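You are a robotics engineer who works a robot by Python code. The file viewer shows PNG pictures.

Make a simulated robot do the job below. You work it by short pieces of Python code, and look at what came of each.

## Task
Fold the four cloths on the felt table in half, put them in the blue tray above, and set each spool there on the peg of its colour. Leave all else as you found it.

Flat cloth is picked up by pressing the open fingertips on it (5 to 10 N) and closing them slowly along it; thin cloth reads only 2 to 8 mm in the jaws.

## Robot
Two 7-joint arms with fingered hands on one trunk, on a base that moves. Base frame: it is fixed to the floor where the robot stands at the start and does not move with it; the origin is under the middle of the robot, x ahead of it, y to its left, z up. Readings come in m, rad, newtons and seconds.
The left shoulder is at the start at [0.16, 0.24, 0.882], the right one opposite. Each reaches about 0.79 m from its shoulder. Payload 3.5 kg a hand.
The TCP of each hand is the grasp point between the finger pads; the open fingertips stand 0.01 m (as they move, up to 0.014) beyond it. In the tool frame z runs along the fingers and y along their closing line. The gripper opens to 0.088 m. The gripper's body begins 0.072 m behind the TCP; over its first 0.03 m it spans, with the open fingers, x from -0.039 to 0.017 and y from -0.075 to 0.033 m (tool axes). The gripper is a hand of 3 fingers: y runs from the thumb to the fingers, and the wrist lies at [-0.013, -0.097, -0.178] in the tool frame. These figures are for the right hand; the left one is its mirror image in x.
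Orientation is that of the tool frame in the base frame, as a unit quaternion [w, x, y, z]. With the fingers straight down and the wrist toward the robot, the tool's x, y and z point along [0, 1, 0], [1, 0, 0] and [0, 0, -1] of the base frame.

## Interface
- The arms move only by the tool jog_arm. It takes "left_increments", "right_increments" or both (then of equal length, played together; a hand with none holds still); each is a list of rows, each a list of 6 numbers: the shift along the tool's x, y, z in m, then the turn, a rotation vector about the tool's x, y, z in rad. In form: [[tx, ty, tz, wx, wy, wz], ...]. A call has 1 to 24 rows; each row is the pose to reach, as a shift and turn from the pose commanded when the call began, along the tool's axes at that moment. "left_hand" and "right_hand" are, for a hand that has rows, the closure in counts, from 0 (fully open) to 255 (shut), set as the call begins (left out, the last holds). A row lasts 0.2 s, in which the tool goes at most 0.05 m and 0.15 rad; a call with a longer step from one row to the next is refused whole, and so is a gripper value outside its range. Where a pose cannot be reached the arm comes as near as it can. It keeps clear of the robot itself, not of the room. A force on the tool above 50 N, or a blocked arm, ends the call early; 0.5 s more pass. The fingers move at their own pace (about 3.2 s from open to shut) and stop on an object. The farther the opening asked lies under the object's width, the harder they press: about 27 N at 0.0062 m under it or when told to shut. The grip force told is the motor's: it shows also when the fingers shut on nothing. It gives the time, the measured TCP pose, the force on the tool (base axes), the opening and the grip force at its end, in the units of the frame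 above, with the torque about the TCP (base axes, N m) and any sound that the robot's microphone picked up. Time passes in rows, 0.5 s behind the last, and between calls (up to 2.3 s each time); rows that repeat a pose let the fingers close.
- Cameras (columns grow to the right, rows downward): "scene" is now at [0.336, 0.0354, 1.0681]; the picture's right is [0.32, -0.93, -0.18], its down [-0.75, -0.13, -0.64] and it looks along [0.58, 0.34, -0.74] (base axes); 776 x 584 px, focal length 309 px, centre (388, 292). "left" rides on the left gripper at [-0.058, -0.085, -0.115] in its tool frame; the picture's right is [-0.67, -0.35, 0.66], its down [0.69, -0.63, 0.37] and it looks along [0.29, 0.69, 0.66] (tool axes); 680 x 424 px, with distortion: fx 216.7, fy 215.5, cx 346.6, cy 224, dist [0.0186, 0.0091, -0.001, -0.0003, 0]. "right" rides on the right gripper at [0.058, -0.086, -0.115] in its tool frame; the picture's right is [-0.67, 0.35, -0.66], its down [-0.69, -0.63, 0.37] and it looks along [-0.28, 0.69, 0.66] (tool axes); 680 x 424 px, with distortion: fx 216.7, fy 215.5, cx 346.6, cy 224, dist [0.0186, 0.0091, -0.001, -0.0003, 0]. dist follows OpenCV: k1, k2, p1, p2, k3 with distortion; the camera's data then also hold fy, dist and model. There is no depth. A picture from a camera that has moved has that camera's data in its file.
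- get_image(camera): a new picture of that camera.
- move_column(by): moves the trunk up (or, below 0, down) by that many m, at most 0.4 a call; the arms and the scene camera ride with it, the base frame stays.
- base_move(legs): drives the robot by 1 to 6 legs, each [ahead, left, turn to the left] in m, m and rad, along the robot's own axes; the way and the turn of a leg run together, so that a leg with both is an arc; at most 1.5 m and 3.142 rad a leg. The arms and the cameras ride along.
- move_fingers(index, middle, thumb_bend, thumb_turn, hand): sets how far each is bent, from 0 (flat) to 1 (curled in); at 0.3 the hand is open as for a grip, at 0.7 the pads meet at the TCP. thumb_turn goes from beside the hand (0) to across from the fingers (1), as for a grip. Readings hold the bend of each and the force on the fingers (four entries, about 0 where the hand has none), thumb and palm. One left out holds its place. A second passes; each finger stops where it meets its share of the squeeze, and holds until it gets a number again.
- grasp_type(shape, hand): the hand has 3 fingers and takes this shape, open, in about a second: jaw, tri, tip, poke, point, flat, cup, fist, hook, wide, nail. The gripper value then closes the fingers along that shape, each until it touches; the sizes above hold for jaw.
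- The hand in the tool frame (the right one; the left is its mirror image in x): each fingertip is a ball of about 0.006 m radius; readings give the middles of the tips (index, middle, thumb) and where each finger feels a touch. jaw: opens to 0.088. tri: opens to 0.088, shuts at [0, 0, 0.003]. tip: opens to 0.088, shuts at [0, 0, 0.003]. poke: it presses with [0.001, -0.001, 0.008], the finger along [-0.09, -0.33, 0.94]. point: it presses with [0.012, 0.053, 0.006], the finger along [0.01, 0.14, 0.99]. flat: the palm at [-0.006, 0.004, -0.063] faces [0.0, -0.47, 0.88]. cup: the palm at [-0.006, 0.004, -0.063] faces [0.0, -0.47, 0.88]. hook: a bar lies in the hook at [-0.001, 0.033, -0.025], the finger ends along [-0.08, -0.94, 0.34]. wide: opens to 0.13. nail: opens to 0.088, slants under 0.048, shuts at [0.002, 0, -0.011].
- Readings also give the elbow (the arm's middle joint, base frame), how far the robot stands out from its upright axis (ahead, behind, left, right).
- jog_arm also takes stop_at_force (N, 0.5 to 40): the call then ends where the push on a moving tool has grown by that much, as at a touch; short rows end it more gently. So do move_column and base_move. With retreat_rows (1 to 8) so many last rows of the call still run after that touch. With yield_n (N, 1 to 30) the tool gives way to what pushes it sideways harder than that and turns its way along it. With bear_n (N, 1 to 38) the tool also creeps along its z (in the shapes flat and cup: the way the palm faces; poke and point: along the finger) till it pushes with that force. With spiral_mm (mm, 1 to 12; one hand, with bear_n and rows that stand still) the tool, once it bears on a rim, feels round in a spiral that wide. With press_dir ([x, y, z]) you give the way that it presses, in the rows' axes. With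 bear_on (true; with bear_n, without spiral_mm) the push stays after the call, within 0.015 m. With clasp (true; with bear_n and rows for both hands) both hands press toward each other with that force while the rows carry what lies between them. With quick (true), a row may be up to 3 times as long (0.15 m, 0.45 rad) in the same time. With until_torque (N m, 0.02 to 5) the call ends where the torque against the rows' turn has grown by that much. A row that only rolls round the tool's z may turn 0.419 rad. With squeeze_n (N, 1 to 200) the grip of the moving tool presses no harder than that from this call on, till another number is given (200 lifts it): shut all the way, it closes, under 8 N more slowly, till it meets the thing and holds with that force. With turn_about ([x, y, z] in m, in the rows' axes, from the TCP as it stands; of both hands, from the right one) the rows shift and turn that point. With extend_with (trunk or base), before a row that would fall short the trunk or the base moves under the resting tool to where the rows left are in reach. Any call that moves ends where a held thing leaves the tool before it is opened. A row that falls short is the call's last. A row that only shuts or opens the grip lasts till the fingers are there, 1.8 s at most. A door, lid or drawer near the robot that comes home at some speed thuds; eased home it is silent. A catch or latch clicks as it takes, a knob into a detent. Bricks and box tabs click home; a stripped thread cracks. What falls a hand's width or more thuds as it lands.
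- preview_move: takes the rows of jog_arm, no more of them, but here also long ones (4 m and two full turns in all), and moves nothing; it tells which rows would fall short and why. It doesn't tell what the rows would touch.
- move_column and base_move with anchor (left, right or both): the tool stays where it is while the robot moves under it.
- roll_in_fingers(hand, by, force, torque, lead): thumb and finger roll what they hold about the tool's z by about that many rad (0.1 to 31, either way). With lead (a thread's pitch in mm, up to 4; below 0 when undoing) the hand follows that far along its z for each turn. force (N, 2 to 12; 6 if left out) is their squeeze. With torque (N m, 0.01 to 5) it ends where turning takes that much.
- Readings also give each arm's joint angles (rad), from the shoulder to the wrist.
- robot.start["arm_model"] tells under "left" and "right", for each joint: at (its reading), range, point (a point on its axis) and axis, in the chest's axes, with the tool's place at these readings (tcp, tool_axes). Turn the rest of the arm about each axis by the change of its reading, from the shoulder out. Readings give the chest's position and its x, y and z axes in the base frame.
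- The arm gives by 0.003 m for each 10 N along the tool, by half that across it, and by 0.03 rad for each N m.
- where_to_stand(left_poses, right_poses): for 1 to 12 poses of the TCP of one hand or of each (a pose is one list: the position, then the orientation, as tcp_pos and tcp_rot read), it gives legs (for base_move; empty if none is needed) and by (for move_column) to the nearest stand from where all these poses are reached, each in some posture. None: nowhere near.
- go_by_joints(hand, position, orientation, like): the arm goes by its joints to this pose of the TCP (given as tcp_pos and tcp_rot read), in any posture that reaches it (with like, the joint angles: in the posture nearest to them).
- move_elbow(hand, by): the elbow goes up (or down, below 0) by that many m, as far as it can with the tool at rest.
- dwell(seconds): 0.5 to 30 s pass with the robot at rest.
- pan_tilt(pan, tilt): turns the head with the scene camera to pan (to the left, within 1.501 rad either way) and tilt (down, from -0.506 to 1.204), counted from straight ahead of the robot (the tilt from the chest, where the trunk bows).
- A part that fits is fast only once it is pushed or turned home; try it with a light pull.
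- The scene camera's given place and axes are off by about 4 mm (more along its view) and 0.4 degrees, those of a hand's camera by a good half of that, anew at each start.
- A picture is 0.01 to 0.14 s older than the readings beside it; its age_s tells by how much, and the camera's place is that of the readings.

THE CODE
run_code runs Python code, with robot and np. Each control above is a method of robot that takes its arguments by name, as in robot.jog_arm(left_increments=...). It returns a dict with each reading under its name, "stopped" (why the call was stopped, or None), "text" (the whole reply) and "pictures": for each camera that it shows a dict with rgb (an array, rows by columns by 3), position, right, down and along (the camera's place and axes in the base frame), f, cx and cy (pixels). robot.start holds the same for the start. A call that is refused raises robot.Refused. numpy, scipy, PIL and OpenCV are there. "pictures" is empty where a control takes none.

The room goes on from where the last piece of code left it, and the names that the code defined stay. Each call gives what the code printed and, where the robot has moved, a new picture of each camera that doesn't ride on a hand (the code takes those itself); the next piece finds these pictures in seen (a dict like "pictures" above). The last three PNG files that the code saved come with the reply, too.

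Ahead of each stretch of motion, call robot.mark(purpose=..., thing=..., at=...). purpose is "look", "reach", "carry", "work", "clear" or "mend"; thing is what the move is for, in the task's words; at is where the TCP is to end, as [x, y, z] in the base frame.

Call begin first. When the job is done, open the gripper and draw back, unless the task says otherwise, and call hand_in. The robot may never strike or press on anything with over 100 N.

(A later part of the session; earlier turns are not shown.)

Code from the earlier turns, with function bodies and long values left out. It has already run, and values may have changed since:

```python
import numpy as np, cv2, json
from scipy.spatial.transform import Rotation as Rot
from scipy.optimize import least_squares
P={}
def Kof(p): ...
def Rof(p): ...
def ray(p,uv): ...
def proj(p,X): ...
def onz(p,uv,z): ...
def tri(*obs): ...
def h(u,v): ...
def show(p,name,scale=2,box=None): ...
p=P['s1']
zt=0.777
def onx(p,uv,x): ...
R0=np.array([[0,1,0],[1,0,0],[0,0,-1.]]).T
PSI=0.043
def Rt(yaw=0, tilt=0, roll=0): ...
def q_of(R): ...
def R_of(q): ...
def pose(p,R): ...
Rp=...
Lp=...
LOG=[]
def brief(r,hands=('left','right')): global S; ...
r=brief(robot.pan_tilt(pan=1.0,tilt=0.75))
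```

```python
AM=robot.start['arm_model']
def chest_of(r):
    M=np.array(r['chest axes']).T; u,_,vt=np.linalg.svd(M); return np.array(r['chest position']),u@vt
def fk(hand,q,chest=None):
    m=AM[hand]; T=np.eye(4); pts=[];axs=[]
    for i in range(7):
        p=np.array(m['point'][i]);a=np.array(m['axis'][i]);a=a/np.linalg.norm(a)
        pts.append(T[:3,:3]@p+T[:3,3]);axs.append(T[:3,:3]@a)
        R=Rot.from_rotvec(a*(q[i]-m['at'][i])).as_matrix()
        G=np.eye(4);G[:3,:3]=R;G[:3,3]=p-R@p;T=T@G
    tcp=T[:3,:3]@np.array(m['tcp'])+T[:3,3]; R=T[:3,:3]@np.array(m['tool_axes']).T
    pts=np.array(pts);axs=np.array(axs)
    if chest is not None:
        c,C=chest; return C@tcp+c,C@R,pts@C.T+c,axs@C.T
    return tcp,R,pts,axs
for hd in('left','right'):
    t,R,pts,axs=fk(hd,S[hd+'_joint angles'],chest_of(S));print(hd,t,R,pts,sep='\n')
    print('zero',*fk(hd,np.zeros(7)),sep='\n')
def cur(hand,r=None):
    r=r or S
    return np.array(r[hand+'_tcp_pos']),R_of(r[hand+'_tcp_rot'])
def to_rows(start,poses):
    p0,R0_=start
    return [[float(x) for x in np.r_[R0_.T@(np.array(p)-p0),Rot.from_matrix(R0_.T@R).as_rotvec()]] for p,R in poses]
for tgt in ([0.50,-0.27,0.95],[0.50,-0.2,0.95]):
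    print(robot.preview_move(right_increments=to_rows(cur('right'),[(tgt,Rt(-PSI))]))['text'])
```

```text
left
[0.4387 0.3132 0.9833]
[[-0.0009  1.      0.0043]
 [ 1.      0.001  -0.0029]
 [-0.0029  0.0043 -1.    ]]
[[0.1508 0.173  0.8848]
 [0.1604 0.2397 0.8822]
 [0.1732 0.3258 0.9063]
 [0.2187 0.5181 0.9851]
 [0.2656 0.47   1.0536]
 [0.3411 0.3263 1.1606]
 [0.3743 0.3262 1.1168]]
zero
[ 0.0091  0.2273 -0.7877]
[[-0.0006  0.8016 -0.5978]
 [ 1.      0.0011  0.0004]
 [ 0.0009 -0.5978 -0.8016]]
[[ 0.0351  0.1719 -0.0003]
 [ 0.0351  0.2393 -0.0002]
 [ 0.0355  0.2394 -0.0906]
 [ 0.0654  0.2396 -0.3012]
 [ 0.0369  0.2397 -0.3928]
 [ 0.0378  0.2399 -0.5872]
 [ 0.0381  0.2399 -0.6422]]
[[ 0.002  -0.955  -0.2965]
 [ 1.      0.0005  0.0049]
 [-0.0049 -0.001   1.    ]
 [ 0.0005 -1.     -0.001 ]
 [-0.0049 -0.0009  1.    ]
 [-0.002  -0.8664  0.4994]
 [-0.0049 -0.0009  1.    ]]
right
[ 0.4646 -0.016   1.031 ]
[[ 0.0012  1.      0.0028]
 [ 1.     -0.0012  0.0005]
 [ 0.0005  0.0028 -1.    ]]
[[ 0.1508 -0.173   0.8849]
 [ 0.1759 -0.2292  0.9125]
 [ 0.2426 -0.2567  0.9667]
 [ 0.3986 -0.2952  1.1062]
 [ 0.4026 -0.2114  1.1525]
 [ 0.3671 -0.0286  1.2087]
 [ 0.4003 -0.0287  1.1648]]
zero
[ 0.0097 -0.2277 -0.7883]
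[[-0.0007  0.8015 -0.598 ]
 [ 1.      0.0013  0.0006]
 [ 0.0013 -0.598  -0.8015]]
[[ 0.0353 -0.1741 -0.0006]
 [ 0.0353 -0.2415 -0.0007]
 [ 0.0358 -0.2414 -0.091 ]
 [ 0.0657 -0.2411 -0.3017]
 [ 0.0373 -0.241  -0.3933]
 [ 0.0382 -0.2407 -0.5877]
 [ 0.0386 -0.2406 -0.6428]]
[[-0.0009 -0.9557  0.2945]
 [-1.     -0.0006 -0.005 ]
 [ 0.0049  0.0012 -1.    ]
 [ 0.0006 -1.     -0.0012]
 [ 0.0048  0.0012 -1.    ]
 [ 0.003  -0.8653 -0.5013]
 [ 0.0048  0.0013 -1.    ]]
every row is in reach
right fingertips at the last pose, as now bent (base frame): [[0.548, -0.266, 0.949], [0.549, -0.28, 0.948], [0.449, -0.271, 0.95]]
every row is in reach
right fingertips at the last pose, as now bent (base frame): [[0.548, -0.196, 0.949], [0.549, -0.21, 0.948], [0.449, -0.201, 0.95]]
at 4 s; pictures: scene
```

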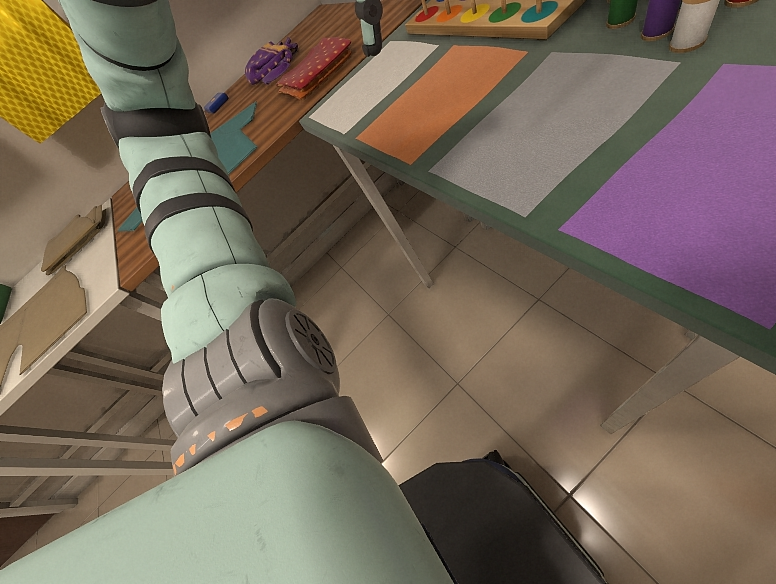

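```python
from scipy.spatial.transform import Slerp
from scipy.interpolate import PchipInterpolator
def path(start,wps,v=0.04,w=0.12,n=None,ease=True):
    """smooth rows from start through the waypoints [(pos,R)]"""
    ps=[np.array(start[0])]+[np.array(p,float) for p,_ in wps]; Rs=[start[1]]+[R for _,R in wps]
    d=[max(np.linalg.norm(ps[i+1]-ps[i])/v,Rot.from_matrix(Rs[i].T@Rs[i+1]).magnitude()/w,1e-3) for i in range(len(wps))]
    s=np.r_[0,np.cumsum(d)]
    f=PchipInterpolator(s,np.array(ps)); sl=Slerp(s,Rot.from_matrix(np.array(Rs)))
    N=n or max(1,int(np.ceil(s[-1]*(1.15 if ease else 1))))
    while True:
        u=np.arange(1,N+1)/N
        if ease and N>=4: u=0.65*u+0.35*(0.5-0.5*np.cos(np.pi*u))
        t=np.clip(u*s[-1],0,s[-1])
        out=[(f(a),sl(a).as_matrix()) for a in t]
        al=[(ps[0],Rs[0])]+out
        if n or all(np.linalg.norm(al[i+1][0]-al[i][0])<0.049 and Rot.from_matrix(al[i][1].T@al[i+1][1]).magnitude()<0.147 for i in range(N)): return out
        N+=1
def jog(hand,poses,grip=None,start=None,quiet=False,**kw):
    rows=to_rows(start or cur(hand),poses)
    a={hand+'_increments':rows}
    if grip is not None: a[hand+'_hand']=int(grip)
    r=robot.jog_arm(**a,**kw)
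    return brief(r,() if quiet else (hand,))
def prev(hand,poses):
    t=robot.preview_move(**{hand+'_increments':to_rows(cur(hand),poses)})['text']
    print('\n'.join(l for l in t.split('\n') if 'fingertips at' not in l)); return 'every row is in reach' in t
def snap(cam,name=None):
    p=robot.get_image(camera=cam)['pictures'][cam]; p['S']={k:v for k,v in S.items() if k!='pictures'}; p['cam']=cam
    name=name or '%s%d'%(cam[0],len(P)); P[name]=p; print('saved',name); return p
robot.mark(purpose="reach",thing="purple cloth",at=[0.50,-0.28,0.96])
r=jog('right',path(cur('right'),[([0.50,-0.28,0.96],Rt(-PSI))]))
r=brief(robot.move_column(by=0.25,anchor='both'))
print(r['chest axes'],r['trunk travel left (down, up)'],r['stands out'])
```

```text
t 6.3 stopped None base [-0.0003, 0.003, -0.002] chest [0.1184, 0.0002, 0.9057]
  right pos [0.4989, -0.2811, 0.9612] rot [0.0, 0.706, 0.708, -0.001] F [1.1, 2.6, -0.4] w 0.0876 gf 0.1 elbow [0.256, -0.505, 1.008]
    q [2.255, 1.813, -0.949, 2.164, -2.075, 1.997, -2.873] ff [0.0, 0.0, 0.1, 0.0, 0.0, 0.0] tips [[0.0044, 0.0492, 0.0017], [-0.0084, 0.05, 0.0027], [0.0001, -0.0492, 0.0014]]
  > right joints allow a turn about the tool's z of: [1.047, -0.175]
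t 8.9 stopped None base [-0.0003, 0.003, -0.002] chest [0.051, 0.0002, 1.0568]
  left pos [0.4446, 0.3131, 0.9785] rot [-0.001, 0.707, 0.707, -0.001] F [-0.1, -1.3, 0.9] w 0.0878 gf 0.1 elbow [0.142, 0.528, 1.127]
    q [0.295, 1.817, 0.305, 2.316, 1.88, -1.471, 1.374] ff [0.0, 0.0, 0.0, 0.0, 0.0, 0.0] tips [[-0.0044, 0.049, 0.0021], [0.0099, 0.0496, 0.0028], [0.0001, -0.0498, 0.0005]]
  right pos [0.5001, -0.2805, 0.9602] rot [-0.001, 0.706, 0.708, -0.002] F [1.9, 1.4, -0.2] w 0.0878 gf 0.1 elbow [0.208, -0.507, 1.148]
    q [1.719, 1.709, -1.253, 2.251, -2.215, 1.374, -2.463] ff [0.1, 0.1, 0.0, 0.1, 0.1, 0.0] tips [[0.0044, 0.0492, 0.0017], [-0.0084, 0.05, 0.0027], [0.0001, -0.0492, 0.0014]]
  > left hand out of reach, approached as far as the arm can: row 1
[[0.9658, 0.0, -0.2592], [0.0, 1.0, -0.0001], [0.2592, 0.0001, 0.9658]] [-0.142, 0.313] [0.56, 0.24, 0.6, 0.58]
at 9 s; pictures: scene
```

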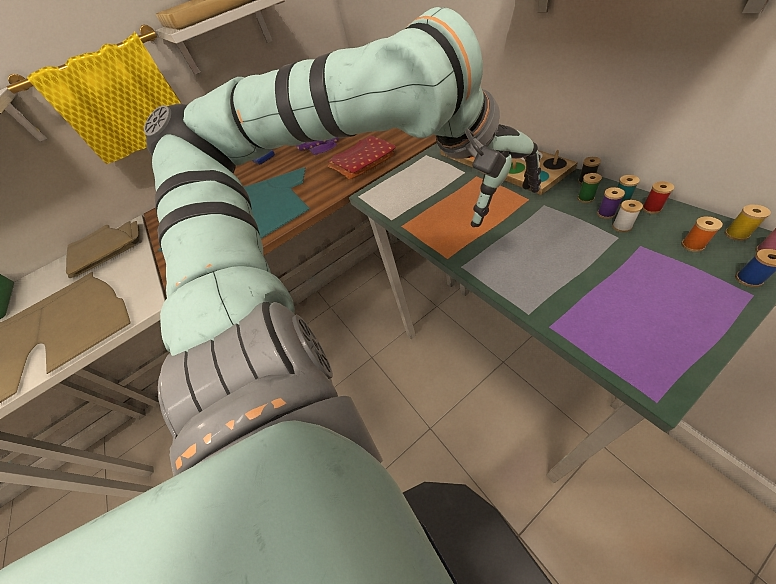

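```python
p=snap('scene','s3'); print({k:v for k,v in p.items() if k not in('rgb','S')})
print('right foot',onz(P['s0'],(462,495),0),onz(P['s2'],(608,428),0),onz(p,(555,478),0))
print('left foot',onz(P['s0'],(255,432),0),onz(P['s2'],(429,285),0),onz(p,(411,335),0))
print('desk corner',tri((P['s2'],h(240,577)),(p,(166,291))))
print('base corner',tri((P['s2'],h(870,927)),(p,(428,482))))
for z in(0.2,0.3): print(onz(P['s2'],[h(870,927),h(1000,920),h(1110,1020),h(1205,1150)],z))
def ik(hand,p,R,q0,chest,reg=1e-3):
    rg=np.array(AM[hand]['range']); q0=np.clip(q0,rg[:,0]+1e-3,rg[:,1]-1e-3)
    def f(q):
        t,Rr,_,_=fk(hand,q,chest)
        return np.r_[t-p,0.2*Rot.from_matrix(Rr@R.T).as_rotvec(),reg*(q-q0)]
    s=least_squares(f,q0,bounds=(rg[:,0],rg[:,1]))
    return s.x,np.linalg.norm(s.fun[:6])
def chest_at(bx,by,th,hh):
    bow=max(0,0.509-1.97*hh); Z=Rot.from_euler('z',th).as_matrix()
    return np.array([bx,by,0])+Z@np.array([-0.028+0.304*np.sin(bow),0,0.637+hh+0.304*np.cos(bow)]),Z@Rot.from_euler('y',bow).as_matrix()
for bx,hh in((0.10,0.126),(0.14,0.126),(0.14,0.25)):
    ch=chest_at(bx,0.43,PSI,hh);print(bx,hh)
    for hd,PP in(('right',Rp),('left',Lp)):
        q=np.array(S[hd+'_joint angles'])
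        for ps in PP:
            q,e=ik(hd,np.array(ps[:3]),R_of(ps[3:]),q,ch);print(' ',hd,np.round(ps[:3],2),np.round(q,2),round(e,4),np.round(fk(hd,q,ch)[2][3],2))
show(p,'a')
```

```text
saved s3
{'position': array([0.17  , 0.0708, 1.2488]), 'right': array([ 0.813 , -0.5399, -0.2181]), 'down': array([-0.545 , -0.5737, -0.6114]), 'along': array([ 0.205 ,  0.6159, -0.7607]), 'f': 309.3, 'cx': 388.0, 'cy': 292.0, 'age_s': 0.026, 'cam': 'scene'}
right foot [0.4765 0.0573 0.    ] [ 0.4792  0.054  -0.    ] [0.4869 0.0501 0.    ]
left foot [0.4479 0.7872 0.    ] [0.4428 0.7804 0.    ] [0.4448 0.7895 0.    ]
desk corner (array([-0.1314,  0.8348,  0.7747]), [array([-1.3, -8.2]), array([-0.8,  7.3])])
base corner (array([0.1529, 0.1907, 0.4862]), [array([-2.3, -4. ]), array([1.7, 3.4])])
[[ 0.0872  0.2397  0.2   ]
 [ 0.2181  0.1506  0.2   ]
 [ 0.2388  0.02    0.2   ]
 [ 0.2265 -0.0917  0.2   ]]
[[ 0.1099  0.2201  0.3   ]
 [ 0.2256  0.1414  0.3   ]
 [ 0.2439  0.0261  0.3   ]
 [ 0.233  -0.0727  0.3   ]]
0.1 0.126
  right [0.7  0.14 0.78] [ 1.35  1.4  -1.36  1.83 -2.46  0.95 -2.32] 0.0 [ 0.39 -0.05  1.06]
  right [0.45 0.13 0.8 ] [ 2.1   2.57 -2.57  2.51 -2.86  0.18 -2.24] 0.0926 [ 0.08 -0.07  1.07]
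  right [0.69 0.34 0.78] [ 1.99  0.87 -2.03  1.82 -2.52  1.   -1.63] 0.0 [0.5  0.11 1.14]
  right [0.44 0.32 0.8 ] [ 2.39 -0.4  -2.38  2.51 -2.86  2.29 -0.3 ] 0.0212 [0.38 0.45 1.11]
  right [0.8  0.38 1.35] [ 2.58  0.67 -1.62  0.75 -2.07  1.27 -2.77] 0.0001 [0.43 0.21 1.29]
  right [0.68 0.37 1.2 ] [ 2.59  1.09 -1.67  1.83 -2.35  1.48 -2.17] 0.0 [0.4  0.09 1.28]
  left [0.68 0.54 0.78] [ 1.06  0.54 -0.71  1.76  1.03 -1.91  1.6 ] 0.0 [0.42 0.77 0.88]
  left [0.43 0.52 0.8 ] [ 0.25  0.48 -1.25  2.51 -0.56 -1.87  1.66] 0.0004 [0.19 0.78 0.77]
  left [0.68 0.74 0.78] [ 0.75  0.92 -0.37  1.82  1.14 -1.6   1.13] 0.0 [0.34 0.89 0.9 ]
  left [0.42 0.72 0.8 ] [-0.65  0.39  0.01  2.51 -0.28 -0.21  0.77] 0.0271 [-0.06  0.76  0.87]
  left [0.79 0.55 1.35] [ 2.22  0.19  0.34  0.79  0.27 -1.77  0.68] 0.0 [0.46 0.59 1.2 ]
  left [0.67 0.55 1.2 ] [ 1.81 -0.33  0.52  1.83  0.17 -2.37  0.61] 0.0 [0.44 0.49 1.03]
0.14 0.126
  right [0.7  0.14 0.78] [ 1.32  1.49 -1.37  2.   -2.55  0.97 -2.21] 0.0 [ 0.41 -0.06  1.07]
  right [0.45 0.13 0.8 ] [ 1.99  2.57 -2.57  2.51 -2.86  0.06 -2.22] 0.1032 [ 0.11 -0.06  1.09]
  right [0.69 0.34 0.78] [ 2.    0.9  -2.03  1.98 -2.63  1.11 -1.54] 0.0 [0.53 0.1  1.14]
  right [0.44 0.32 0.8 ] [ 2.32 -0.4  -2.25  2.51 -2.86  2.48 -0.45] 0.032 [0.43 0.45 1.09]
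  right [0.8  0.38 1.35] [ 2.62  0.8  -1.58  1.03 -2.19  1.38 -2.66] 0.0 [0.46 0.17 1.3 ]
  right [0.68 0.37 1.2 ] [ 2.62  1.13 -1.61  1.96 -2.37  1.6  -2.16] 0.0 [0.43 0.08 1.29]
  left [0.68 0.54 0.78] [ 0.99  0.57 -0.72  1.92  1.07 -2.04  1.73] 0.0 [0.45 0.78 0.87]
  left [0.43 0.52 0.8 ] [ 0.64  0.49 -1.71  2.51  0.08 -2.86  2.54] 0.0057 [0.34 0.78 0.79]
  left [0.68 0.74 0.78] [ 0.9   1.29 -0.78  2.    1.16 -1.31  1.39] 0.0 [0.37 0.94 0.99]
  left [0.42 0.72 0.8 ] [-0.84  0.44 -0.02  2.51 -1.72 -0.16  2.18] 0.0305 [-0.05  0.77  0.92]
  left [0.79 0.55 1.35] [ 2.21  0.02  0.6   1.06  0.08 -1.93  0.59] 0.0 [0.5  0.55 1.18]
  left [0.67 0.55 1.2 ] [ 1.83 -0.4   0.51  1.97  0.19 -2.53  0.64] 0.0 [0.47 0.48 1.03]
0.14 0.25
  right [0.7  0.14 0.78] [ 0.94  0.99 -1.39  1.38 -2.59  0.7  -2.26] 0.0 [ 0.39 -0.    1.11]
  right [0.45 0.13 0.8 ] [-0.67  0.41 -0.07  2.03 -2.86 -0.05 -3.  ] 0.0141 [-0.01  0.08  0.96]
  right [0.69 0.34 0.78] [ 1.09  0.61 -1.48  1.36 -2.86  1.08 -2.03] 0.0001 [0.45 0.1  1.09]
  right [0.44 0.32 0.8 ] [ 1.81 -0.4  -2.57  2.08 -2.86  2.05 -0.45] 0.0597 [0.39 0.41 1.18]
  right [0.8  0.38 1.35] [ 2.28  0.72 -1.91  1.18 -2.11  0.95 -2.17] 0.0 [0.41 0.17 1.42]
  right [0.68 0.37 1.2 ] [ 2.26  0.92 -1.96  1.96 -2.58  1.23 -1.64] 0.0 [0.39 0.11 1.41]
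  left [0.68 0.54 0.78] [ 0.74  0.34 -0.85  1.3   0.63 -1.34  1.33] 0.0 [0.37 0.73 0.99]
  left [0.43 0.52 0.8 ] [ 0.15  0.55 -1.39  2.02 -0.6  -1.72  2.14] 0.0 [0.19 0.8  0.92]
  left [0.68 0.74 0.78] [ 0.78  0.89 -1.1   1.39  0.89 -0.9   1.17] 0.0 [0.34 0.87 1.07]
  left [0.42 0.72 0.8 ] [ 0.04  1.18 -1.28  2.13 -0.78 -1.42  2.51] 0.0 [0.15 0.94 1.05]
  left [0.79 0.55 1.35] [ 1.64  0.56 -0.62  1.21  0.99 -1.62  1.22] 0.0 [0.45 0.72 1.27]
  left [0.67 0.55 1.2 ] [ 1.27  0.72 -0.68  1.98  1.17 -2.07  1.77] 0.0 [0.43 0.8  1.17]
at 9 s; pictures: a.png
```

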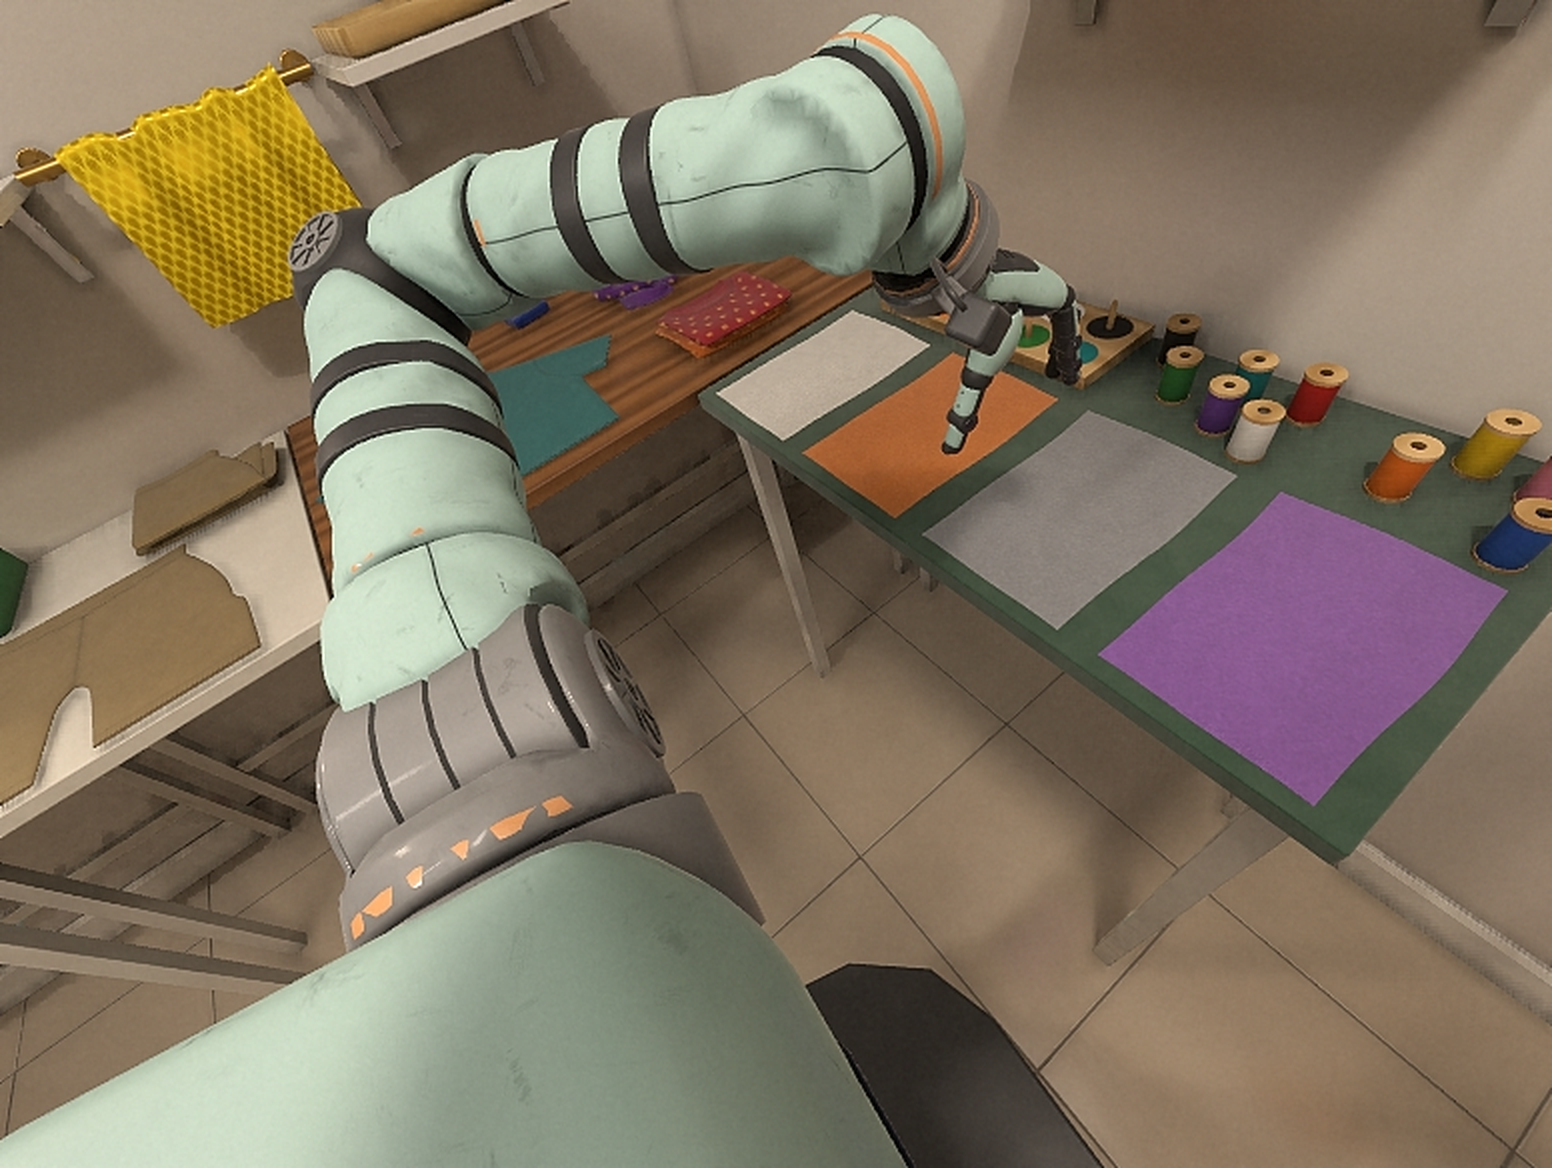

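```python
def ik_mid(hand,p,R,q0,chest,wq=0.004):
    rg=np.array(AM[hand]['range']); mid=rg.mean(1); half=(rg[:,1]-rg[:,0])/2
    q0=np.clip(q0,rg[:,0]+1e-3,rg[:,1]-1e-3)
    def f(q):
        t,Rr,_,_=fk(hand,q,chest)
        return np.r_[t-p,0.2*Rot.from_matrix(Rr@R.T).as_rotvec(),wq*((q-mid)/half)**3,0.002*(q-q0)]
    s=least_squares(f,q0,bounds=(rg[:,0],rg[:,1]),max_nfev=60)
    return s.x,np.linalg.norm(s.fun[:6]),np.min(np.minimum(s.x-rg[:,0],rg[:,1]-s.x))
ch=chest_at(0.11,0.43,PSI,0.25)
for nm,q0 in(('now',S['right_joint angles']),('mirror',[0.8,0.9,-0.8,1.5,0.9,-1.0,1.2])):
  print(nm)
  for y in(0.14,0.335):
    q=np.array(q0)
    for pp,tl in(([0.70,y,0.785],0),([0.66,y,0.87],0.1),([0.57,y,0.89],0.35),([0.50,y,0.85],0.55),([0.45,y,0.80],0.7),([0.56,y,0.785],0),([0.5,y,1.1],0.3),([0.6,0.37,1.35],0.6),([0.80,0.37,1.33],0.6),([0.68,0.37,1.2],0.6)):
        q,e,m=ik_mid('right',np.array(pp),Rt(0,tl),q,ch);print(' ',pp,tl,np.round(q,2),round(e,4),round(m,2),np.round(fk('right',q,ch)[2][3],2))
```

```text
now
  [0.7, 0.14, 0.785] 0 [ 1.09  0.92 -1.61  1.21 -2.39  0.56 -2.23] 0.0001 0.47 [0.39 0.02 1.13]
  [0.66, 0.14, 0.87] 0.1 [ 1.1   1.2  -1.51  1.68 -2.71  0.77 -2.04] 0.0002 0.15 [ 0.35 -0.03  1.17]
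  [0.57, 0.14, 0.89] 0.35 [-0.    0.84 -0.13  2.05 -2.86  0.99 -2.94] 0.0301 0.0 [ 0.17 -0.03  0.99]
  [0.5, 0.14, 0.85] 0.55 [-0.39  0.59 -0.03  2.12 -2.86  0.48 -3.  ] 0.0319 0.0 [0.05 0.02 0.95]
  [0.45, 0.14, 0.8] 0.7 [-0.57  0.41 -0.08  1.99 -2.86 -0.01 -3.  ] 0.0198 0.0 [-0.01  0.08  0.95]
  [0.56, 0.14, 0.785] 0 [ 0.52  1.15 -1.02  1.82 -2.86  0.94 -2.3 ] 0.0084 0.0 [ 0.27 -0.06  1.08]
  [0.5, 0.14, 1.1] 0.3 [ 0.18  2.07 -0.13  2.51 -2.5   0.92 -1.91] 0.0011 0.0 [ 0.17 -0.07  1.34]
  [0.6, 0.37, 1.35] 0.6 [-0.85  2.57  1.56  1.91 -2.4   1.28 -2.08] 0.0416 0.0 [0.29 0.04 1.39]
  [0.8, 0.37, 1.33] 0.6 [-1.15  2.57  1.53  1.6  -2.5   0.67 -1.94] 0.1357 0.0 [0.32 0.02 1.34]
  [0.68, 0.37, 1.2] 0.6 [-1.15  2.57  1.41  1.95 -2.75  0.97 -1.72] 0.0715 0.0 [0.32 0.02 1.34]
  [0.7, 0.335, 0.785] 0 [ 1.27  0.52 -1.75  1.13 -2.57  0.83 -1.92] 0.0001 0.29 [0.44 0.14 1.12]
  [0.66, 0.335, 0.87] 0.1 [ 1.49  0.71 -1.88  1.62 -2.78  1.04 -1.63] 0.0002 0.08 [0.44 0.11 1.2 ]
  [0.57, 0.335, 0.89] 0.35 [ 2.08  0.19 -2.57  2.   -2.86  1.2  -0.6 ] 0.0296 0.0 [0.42 0.29 1.32]
  [0.5, 0.335, 0.85] 0.55 [ 2.02 -0.21 -2.57  2.09 -2.86  1.71 -0.44] 0.0436 0.0 [0.38 0.39 1.25]
  [0.45, 0.335, 0.8] 0.7 [ 1.85 -0.4  -2.57  2.02 -2.86  2.01 -0.49] 0.0592 0.0 [0.36 0.41 1.19]
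  [0.56, 0.335, 0.785] 0 [ 1.72  0.37 -2.46  1.76 -2.86  0.89 -0.83] 0.0051 0.0 [0.45 0.21 1.23]
  [0.5, 0.335, 1.1] 0.3 [ 2.31  0.99 -2.06  2.5  -2.68  1.43 -1.36] 0.0003 0.01 [0.35 0.09 1.42]
  [0.6, 0.37, 1.35] 0.6 [ 2.44  1.05 -1.74  1.93 -2.39  1.41 -2.  ] 0.0 0.47 [0.31 0.08 1.45]
  [0.8, 0.37, 1.33] 0.6 [ 2.14  0.69 -1.78  1.07 -2.19  0.94 -2.24] 0.0001 0.68 [0.4  0.17 1.39]
  [0.68, 0.37, 1.2] 0.6 [ 2.14  0.91 -1.89  1.9  -2.77  1.27 -1.64] 0.0002 0.09 [0.38 0.11 1.39]
mirror
  [0.7, 0.14, 0.785] 0 [ 0.74  0.82 -0.91  1.2   0.98 -0.87  0.87] 0.0 1.16 [0.35 0.02 1.05]
  [0.66, 0.14, 0.87] 0.1 [ 0.63  1.04 -0.79  1.67  0.92 -1.06  1.13] 0.0 0.84 [ 0.31 -0.03  1.08]
  [0.57, 0.14, 0.89] 0.35 [ 0.14  1.09 -0.49  2.13  0.46 -1.06  1.34] 0.0001 0.38 [ 0.2  -0.07  1.04]
  [0.5, 0.14, 0.85] 0.55 [-0.28  0.9  -0.37  2.2  -0.2  -0.78  1.41] 0.0001 0.31 [ 0.09 -0.04  1.  ]
  [0.45, 0.14, 0.8] 0.7 [-0.56  0.42 -0.15  2.05 -0.79 -0.18  1.23] 0.0001 0.47 [-0.01  0.07  0.95]
  [0.56, 0.14, 0.785] 0 [ 0.14  0.77 -0.38  1.83  0.77 -1.24  0.92] 0.0001 0.69 [ 0.21 -0.01  0.97]
  [0.5, 0.14, 1.1] 0.3 [ 0.13  1.57  0.12  2.51  1.36 -1.43  1.51] 0.0003 0.0 [ 0.19 -0.11  1.2 ]
  [0.6, 0.37, 1.35] 0.6 [-0.85  2.57  1.57  1.91  1.45 -1.28  1.77] 0.0415 0.0 [0.29 0.04 1.39]
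  [0.8, 0.37, 1.33] 0.6 [-1.15  2.57  1.53  1.6   0.99 -0.67  1.55] 0.1356 0.0 [0.32 0.02 1.34]
  [0.68, 0.37, 1.2] 0.6 [-1.15  2.57  1.41  1.95  0.91 -0.97  1.94] 0.0715 0.0 [0.32 0.02 1.34]
  [0.7, 0.335, 0.785] 0 [ 0.88  0.43 -0.98  1.13  0.76 -1.14  1.26] 0.0 0.83 [0.39 0.14 1.03]
  [0.66, 0.335, 0.87] 0.1 [ 0.8   0.57 -0.88  1.62  0.77 -1.49  1.47] 0.0 0.9 [0.37 0.09 1.03]
  [0.57, 0.335, 0.89] 0.35 [ 0.47  0.57 -0.83  2.08  0.37 -1.66  1.59] 0.0 0.43 [0.3  0.06 0.96]
  [0.5, 0.335, 0.85] 0.55 [ 0.18  0.57 -0.98  2.15 -0.22 -1.49  1.69] 0.0 0.36 [0.21 0.05 0.93]
  [0.45, 0.335, 0.8] 0.7 [-0.01  0.55 -1.09  2.01 -0.74 -1.34  1.91] 0.0 0.5 [0.15 0.05 0.92]
  [0.56, 0.335, 0.785] 0 [ 0.43  0.46 -0.78  1.78  0.57 -1.58  1.42] 0.0001 0.74 [0.29 0.09 0.95]
  [0.5, 0.335, 1.1] 0.3 [ 0.57 -0.37 -0.2   2.46  0.61 -2.76  1.09] 0.0004 0.03 [0.29 0.33 0.96]
  [0.6, 0.37, 1.35] 0.6 [ 1.43 -0.13  0.12  1.9   0.71 -2.64  1.16] 0.0002 0.22 [0.42 0.32 1.16]
  [0.8, 0.37, 1.33] 0.6 [ 1.55  0.25 -0.15  1.05  0.55 -1.57  0.88] 0.0001 0.65 [0.45 0.23 1.22]
  [0.68, 0.37, 1.2] 0.6 [ 1.03  0.22 -0.28  1.87  0.61 -2.01  1.21] 0.0001 0.62 [0.42 0.2  1.06]
at 9 s; pictures: none, as the robot has not moved
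```

```python
ch=chest_of(S)
tgt=np.array([0.50,-0.28,0.86])
ql,e,m=ik_mid('right',tgt,Rt(-PSI),np.array([0.63,1.04,-0.79,1.67,0.92,-1.06,1.13]),ch);print(ql,e,m)
q0=np.array(S['right_joint angles'])
for u in np.linspace(0,1,11):
    t,R,pts,_=fk('right',q0+(ql-q0)*u,ch);print(round(u,1),np.round(t,2),'wrist',np.round(pts[5],2),'elbow',np.round(pts[3],2))
print('bar',tri((P['r0'],h(955,100)),(P['s1'],h(1420,285))))
```

```text
[ 0.894   1.461  -0.6148  2.2465  1.3913 -1.4811  1.5079] 8.467426596733902e-05 0.2667667299535945
0.0 [ 0.5  -0.28  0.96] wrist [ 0.4  -0.29  1.14] elbow [ 0.21 -0.51  1.15]
0.1 [ 0.48 -0.2   0.96] wrist [ 0.4  -0.29  1.13] elbow [ 0.21 -0.51  1.14]
0.2 [ 0.47 -0.14  1.  ] wrist [ 0.4  -0.29  1.12] elbow [ 0.22 -0.51  1.13]
0.3 [ 0.47 -0.11  1.05] wrist [ 0.41 -0.29  1.11] elbow [ 0.22 -0.51  1.12]
0.4 [ 0.5  -0.11  1.09] wrist [ 0.41 -0.28  1.1 ] elbow [ 0.23 -0.51  1.11]
0.5 [ 0.54 -0.13  1.1 ] wrist [ 0.41 -0.28  1.09] elbow [ 0.23 -0.51  1.1 ]
0.6 [ 0.58 -0.18  1.09] wrist [ 0.41 -0.28  1.08] elbow [ 0.23 -0.51  1.09]
0.7 [ 0.6  -0.22  1.04] wrist [ 0.41 -0.29  1.07] elbow [ 0.23 -0.51  1.07]
0.8 [ 0.59 -0.25  0.97] wrist [ 0.41 -0.29  1.06] elbow [ 0.23 -0.51  1.06]
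0.9 [ 0.55 -0.27  0.91] wrist [ 0.41 -0.29  1.05] elbow [ 0.23 -0.51  1.05]
1.0 [ 0.5  -0.28  0.86] wrist [ 0.4  -0.29  1.04] elbow [ 0.22 -0.52  1.03]
bar (array([0.4426, 0.0408, 1.1372]), [array([-36.9,  11.3]), array([ 15.6, -33.2])])
at 9 s; pictures: none, as the robot has not moved
```

```python
robot.mark(purpose="reach",thing="purple cloth",at=[0.50,-0.28,0.88])
tgt=np.array([0.50,-0.28,0.88])
r=brief(robot.go_by_joints(hand='right',position=list(map(float,tgt)),orientation=[float(a) for a in q_of(Rt(-PSI))],like=[float(a) for a in ql]),('right',))
r=brief(robot.move_column(by=0.12,anchor='left'))
print(r['chest axes'],r['trunk travel left (down, up)'],r['stands out'])
```

```text
t 12.6 stopped None base [-0.0003, 0.003, -0.002] chest [0.0497, 0.0001, 1.0582]
  right pos [0.4995, -0.2799, 0.8806] rot [0.001, 0.708, 0.706, -0.001] F [2.4, 3.0, -2.3] w 0.0879 gf 0.0 elbow [0.22, -0.517, 1.052]
    q [0.935, 1.501, -0.6, 2.264, 1.461, -1.501, 1.517] ff [0.0, 0.1, 0.1, 0.0, 0.1, 0.1] tips [[0.0044, 0.0492, 0.0017], [-0.0084, 0.05, 0.0027], [0.0001, -0.0492, 0.0014]]
t 15.0 stopped None base [-0.0003, 0.003, -0.002] chest [0.0033, -0.0, 1.1845]
  left pos [0.4437, 0.3131, 0.9789] rot [-0.001, 0.707, 0.707, -0.001] F [-0.5, -0.1, 1.2] w 0.0878 gf 0.0 elbow [0.17, 0.452, 1.349]
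    q [-0.714, 2.391, 0.454, 2.152, 1.08, -0.599, 1.71] ff [0.0, 0.0, 0.1, 0.0, 0.0, 0.1] tips [[-0.0044, 0.049, 0.0021], [0.0099, 0.0496, 0.0028], [0.0001, -0.0498, 0.0005]]
  right pos [0.4999, -0.2796, 0.9993] rot [0.0, 0.707, 0.707, -0.003] F [1.7, 2.7, -0.6] w 0.0879 gf 0.1 elbow [0.205, -0.501, 1.1689]
    q [0.948, 1.346, -0.782, 2.077, 1.41, -1.466, 1.422] ff [0.0, 0.1, 0.0, 0.0, 0.0, 0.0] tips [[0.0044, 0.0492, 0.0017], [-0.0084, 0.05, 0.0027], [0.0001, -0.0492, 0.0014]]
[[0.9947, 0.0, -0.1032], [0.0, 1.0, 0.0], [0.1032, 0.0, 0.9947]] [-0.262, 0.193] [0.56, 0.23, 0.53, 0.57]
at 15 s; pictures: scene
```

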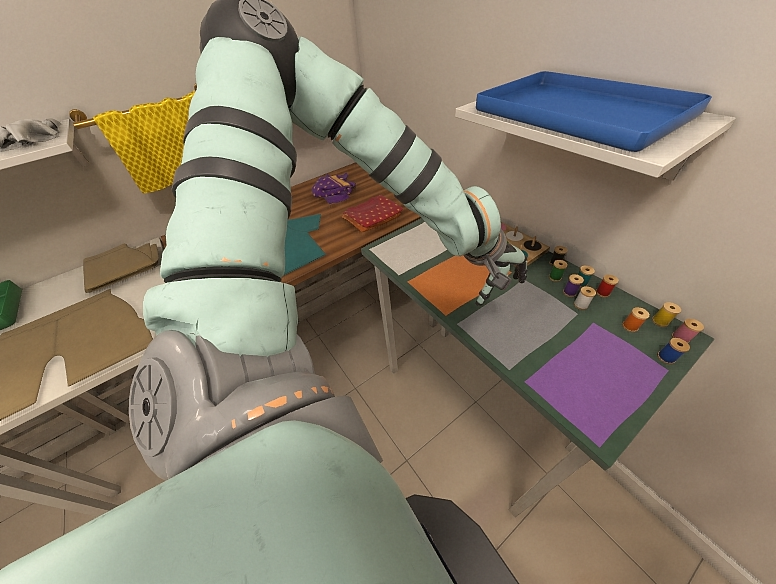

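```python
snap('scene','s4')
robot.mark(purpose="reach",thing="cloths on the felt table",at=[0.60,0.17,1.0])
r=brief(robot.base_move(legs=[[0.098,0.425,0.045]]),())
r=brief(robot.pan_tilt(pan=0.0,tilt=0.75))
p=snap('scene','s5');print({k:v for k,v in p.items() if k not in('rgb','S')})
show(p,'a')
show(snap('left','l5'),'b');show(snap('right','r5'),'c')
```

```text
saved s4
t 17.9 stopped None base [0.0898, 0.4332, 0.049] chest [0.0917, 0.4332, 1.1845]
t 19.5 stopped None base [0.0897, 0.433, 0.049] chest [0.0922, 0.4348, 1.1845]
  left pos [0.5157, 0.7704, 0.9793] rot [-0.001, 0.688, 0.725, -0.001] F [-0.4, -0.1, 0.5] w 0.0878 gf 0.1 elbow [0.234, 0.895, 1.349]
    q [-0.712, 2.388, 0.452, 2.154, 1.08, -0.6, 1.707] ff [0.0, 0.0, 0.0, 0.1, 0.0, 0.1] tips [[-0.0044, 0.049, 0.0021], [0.0099, 0.0496, 0.0028], [0.0001, -0.0498, 0.0005]]
  right pos [0.6027, 0.1804, 0.9999] rot [0.001, 0.688, 0.725, -0.002] F [-0.7, 1.3, -1.1] w 0.0879 gf 0.2 elbow [0.319, -0.056, 1.169]
    q [0.946, 1.349, -0.78, 2.077, 1.412, -1.464, 1.419] ff [0.1, 0.0, 0.0, 0.0, 0.1, 0.0] tips [[0.0044, 0.0492, 0.0017], [-0.0084, 0.05, 0.0027], [0.0001, -0.0492, 0.0014]]
saved s5
{'position': array([0.2176, 0.4414, 1.389 ]), 'right': array([ 0.0526, -0.9986, -0.0002]), 'down': array([-0.7523, -0.0395, -0.6576]), 'along': array([ 0.6567,  0.0347, -0.7533]), 'f': 309.3, 'cx': 388.0, 'cy': 292.0, 'age_s': 0.026, 'cam': 'scene'}
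saved l5
saved r5
at 20 s; pictures: scene, a.png, b.png, c.png
```

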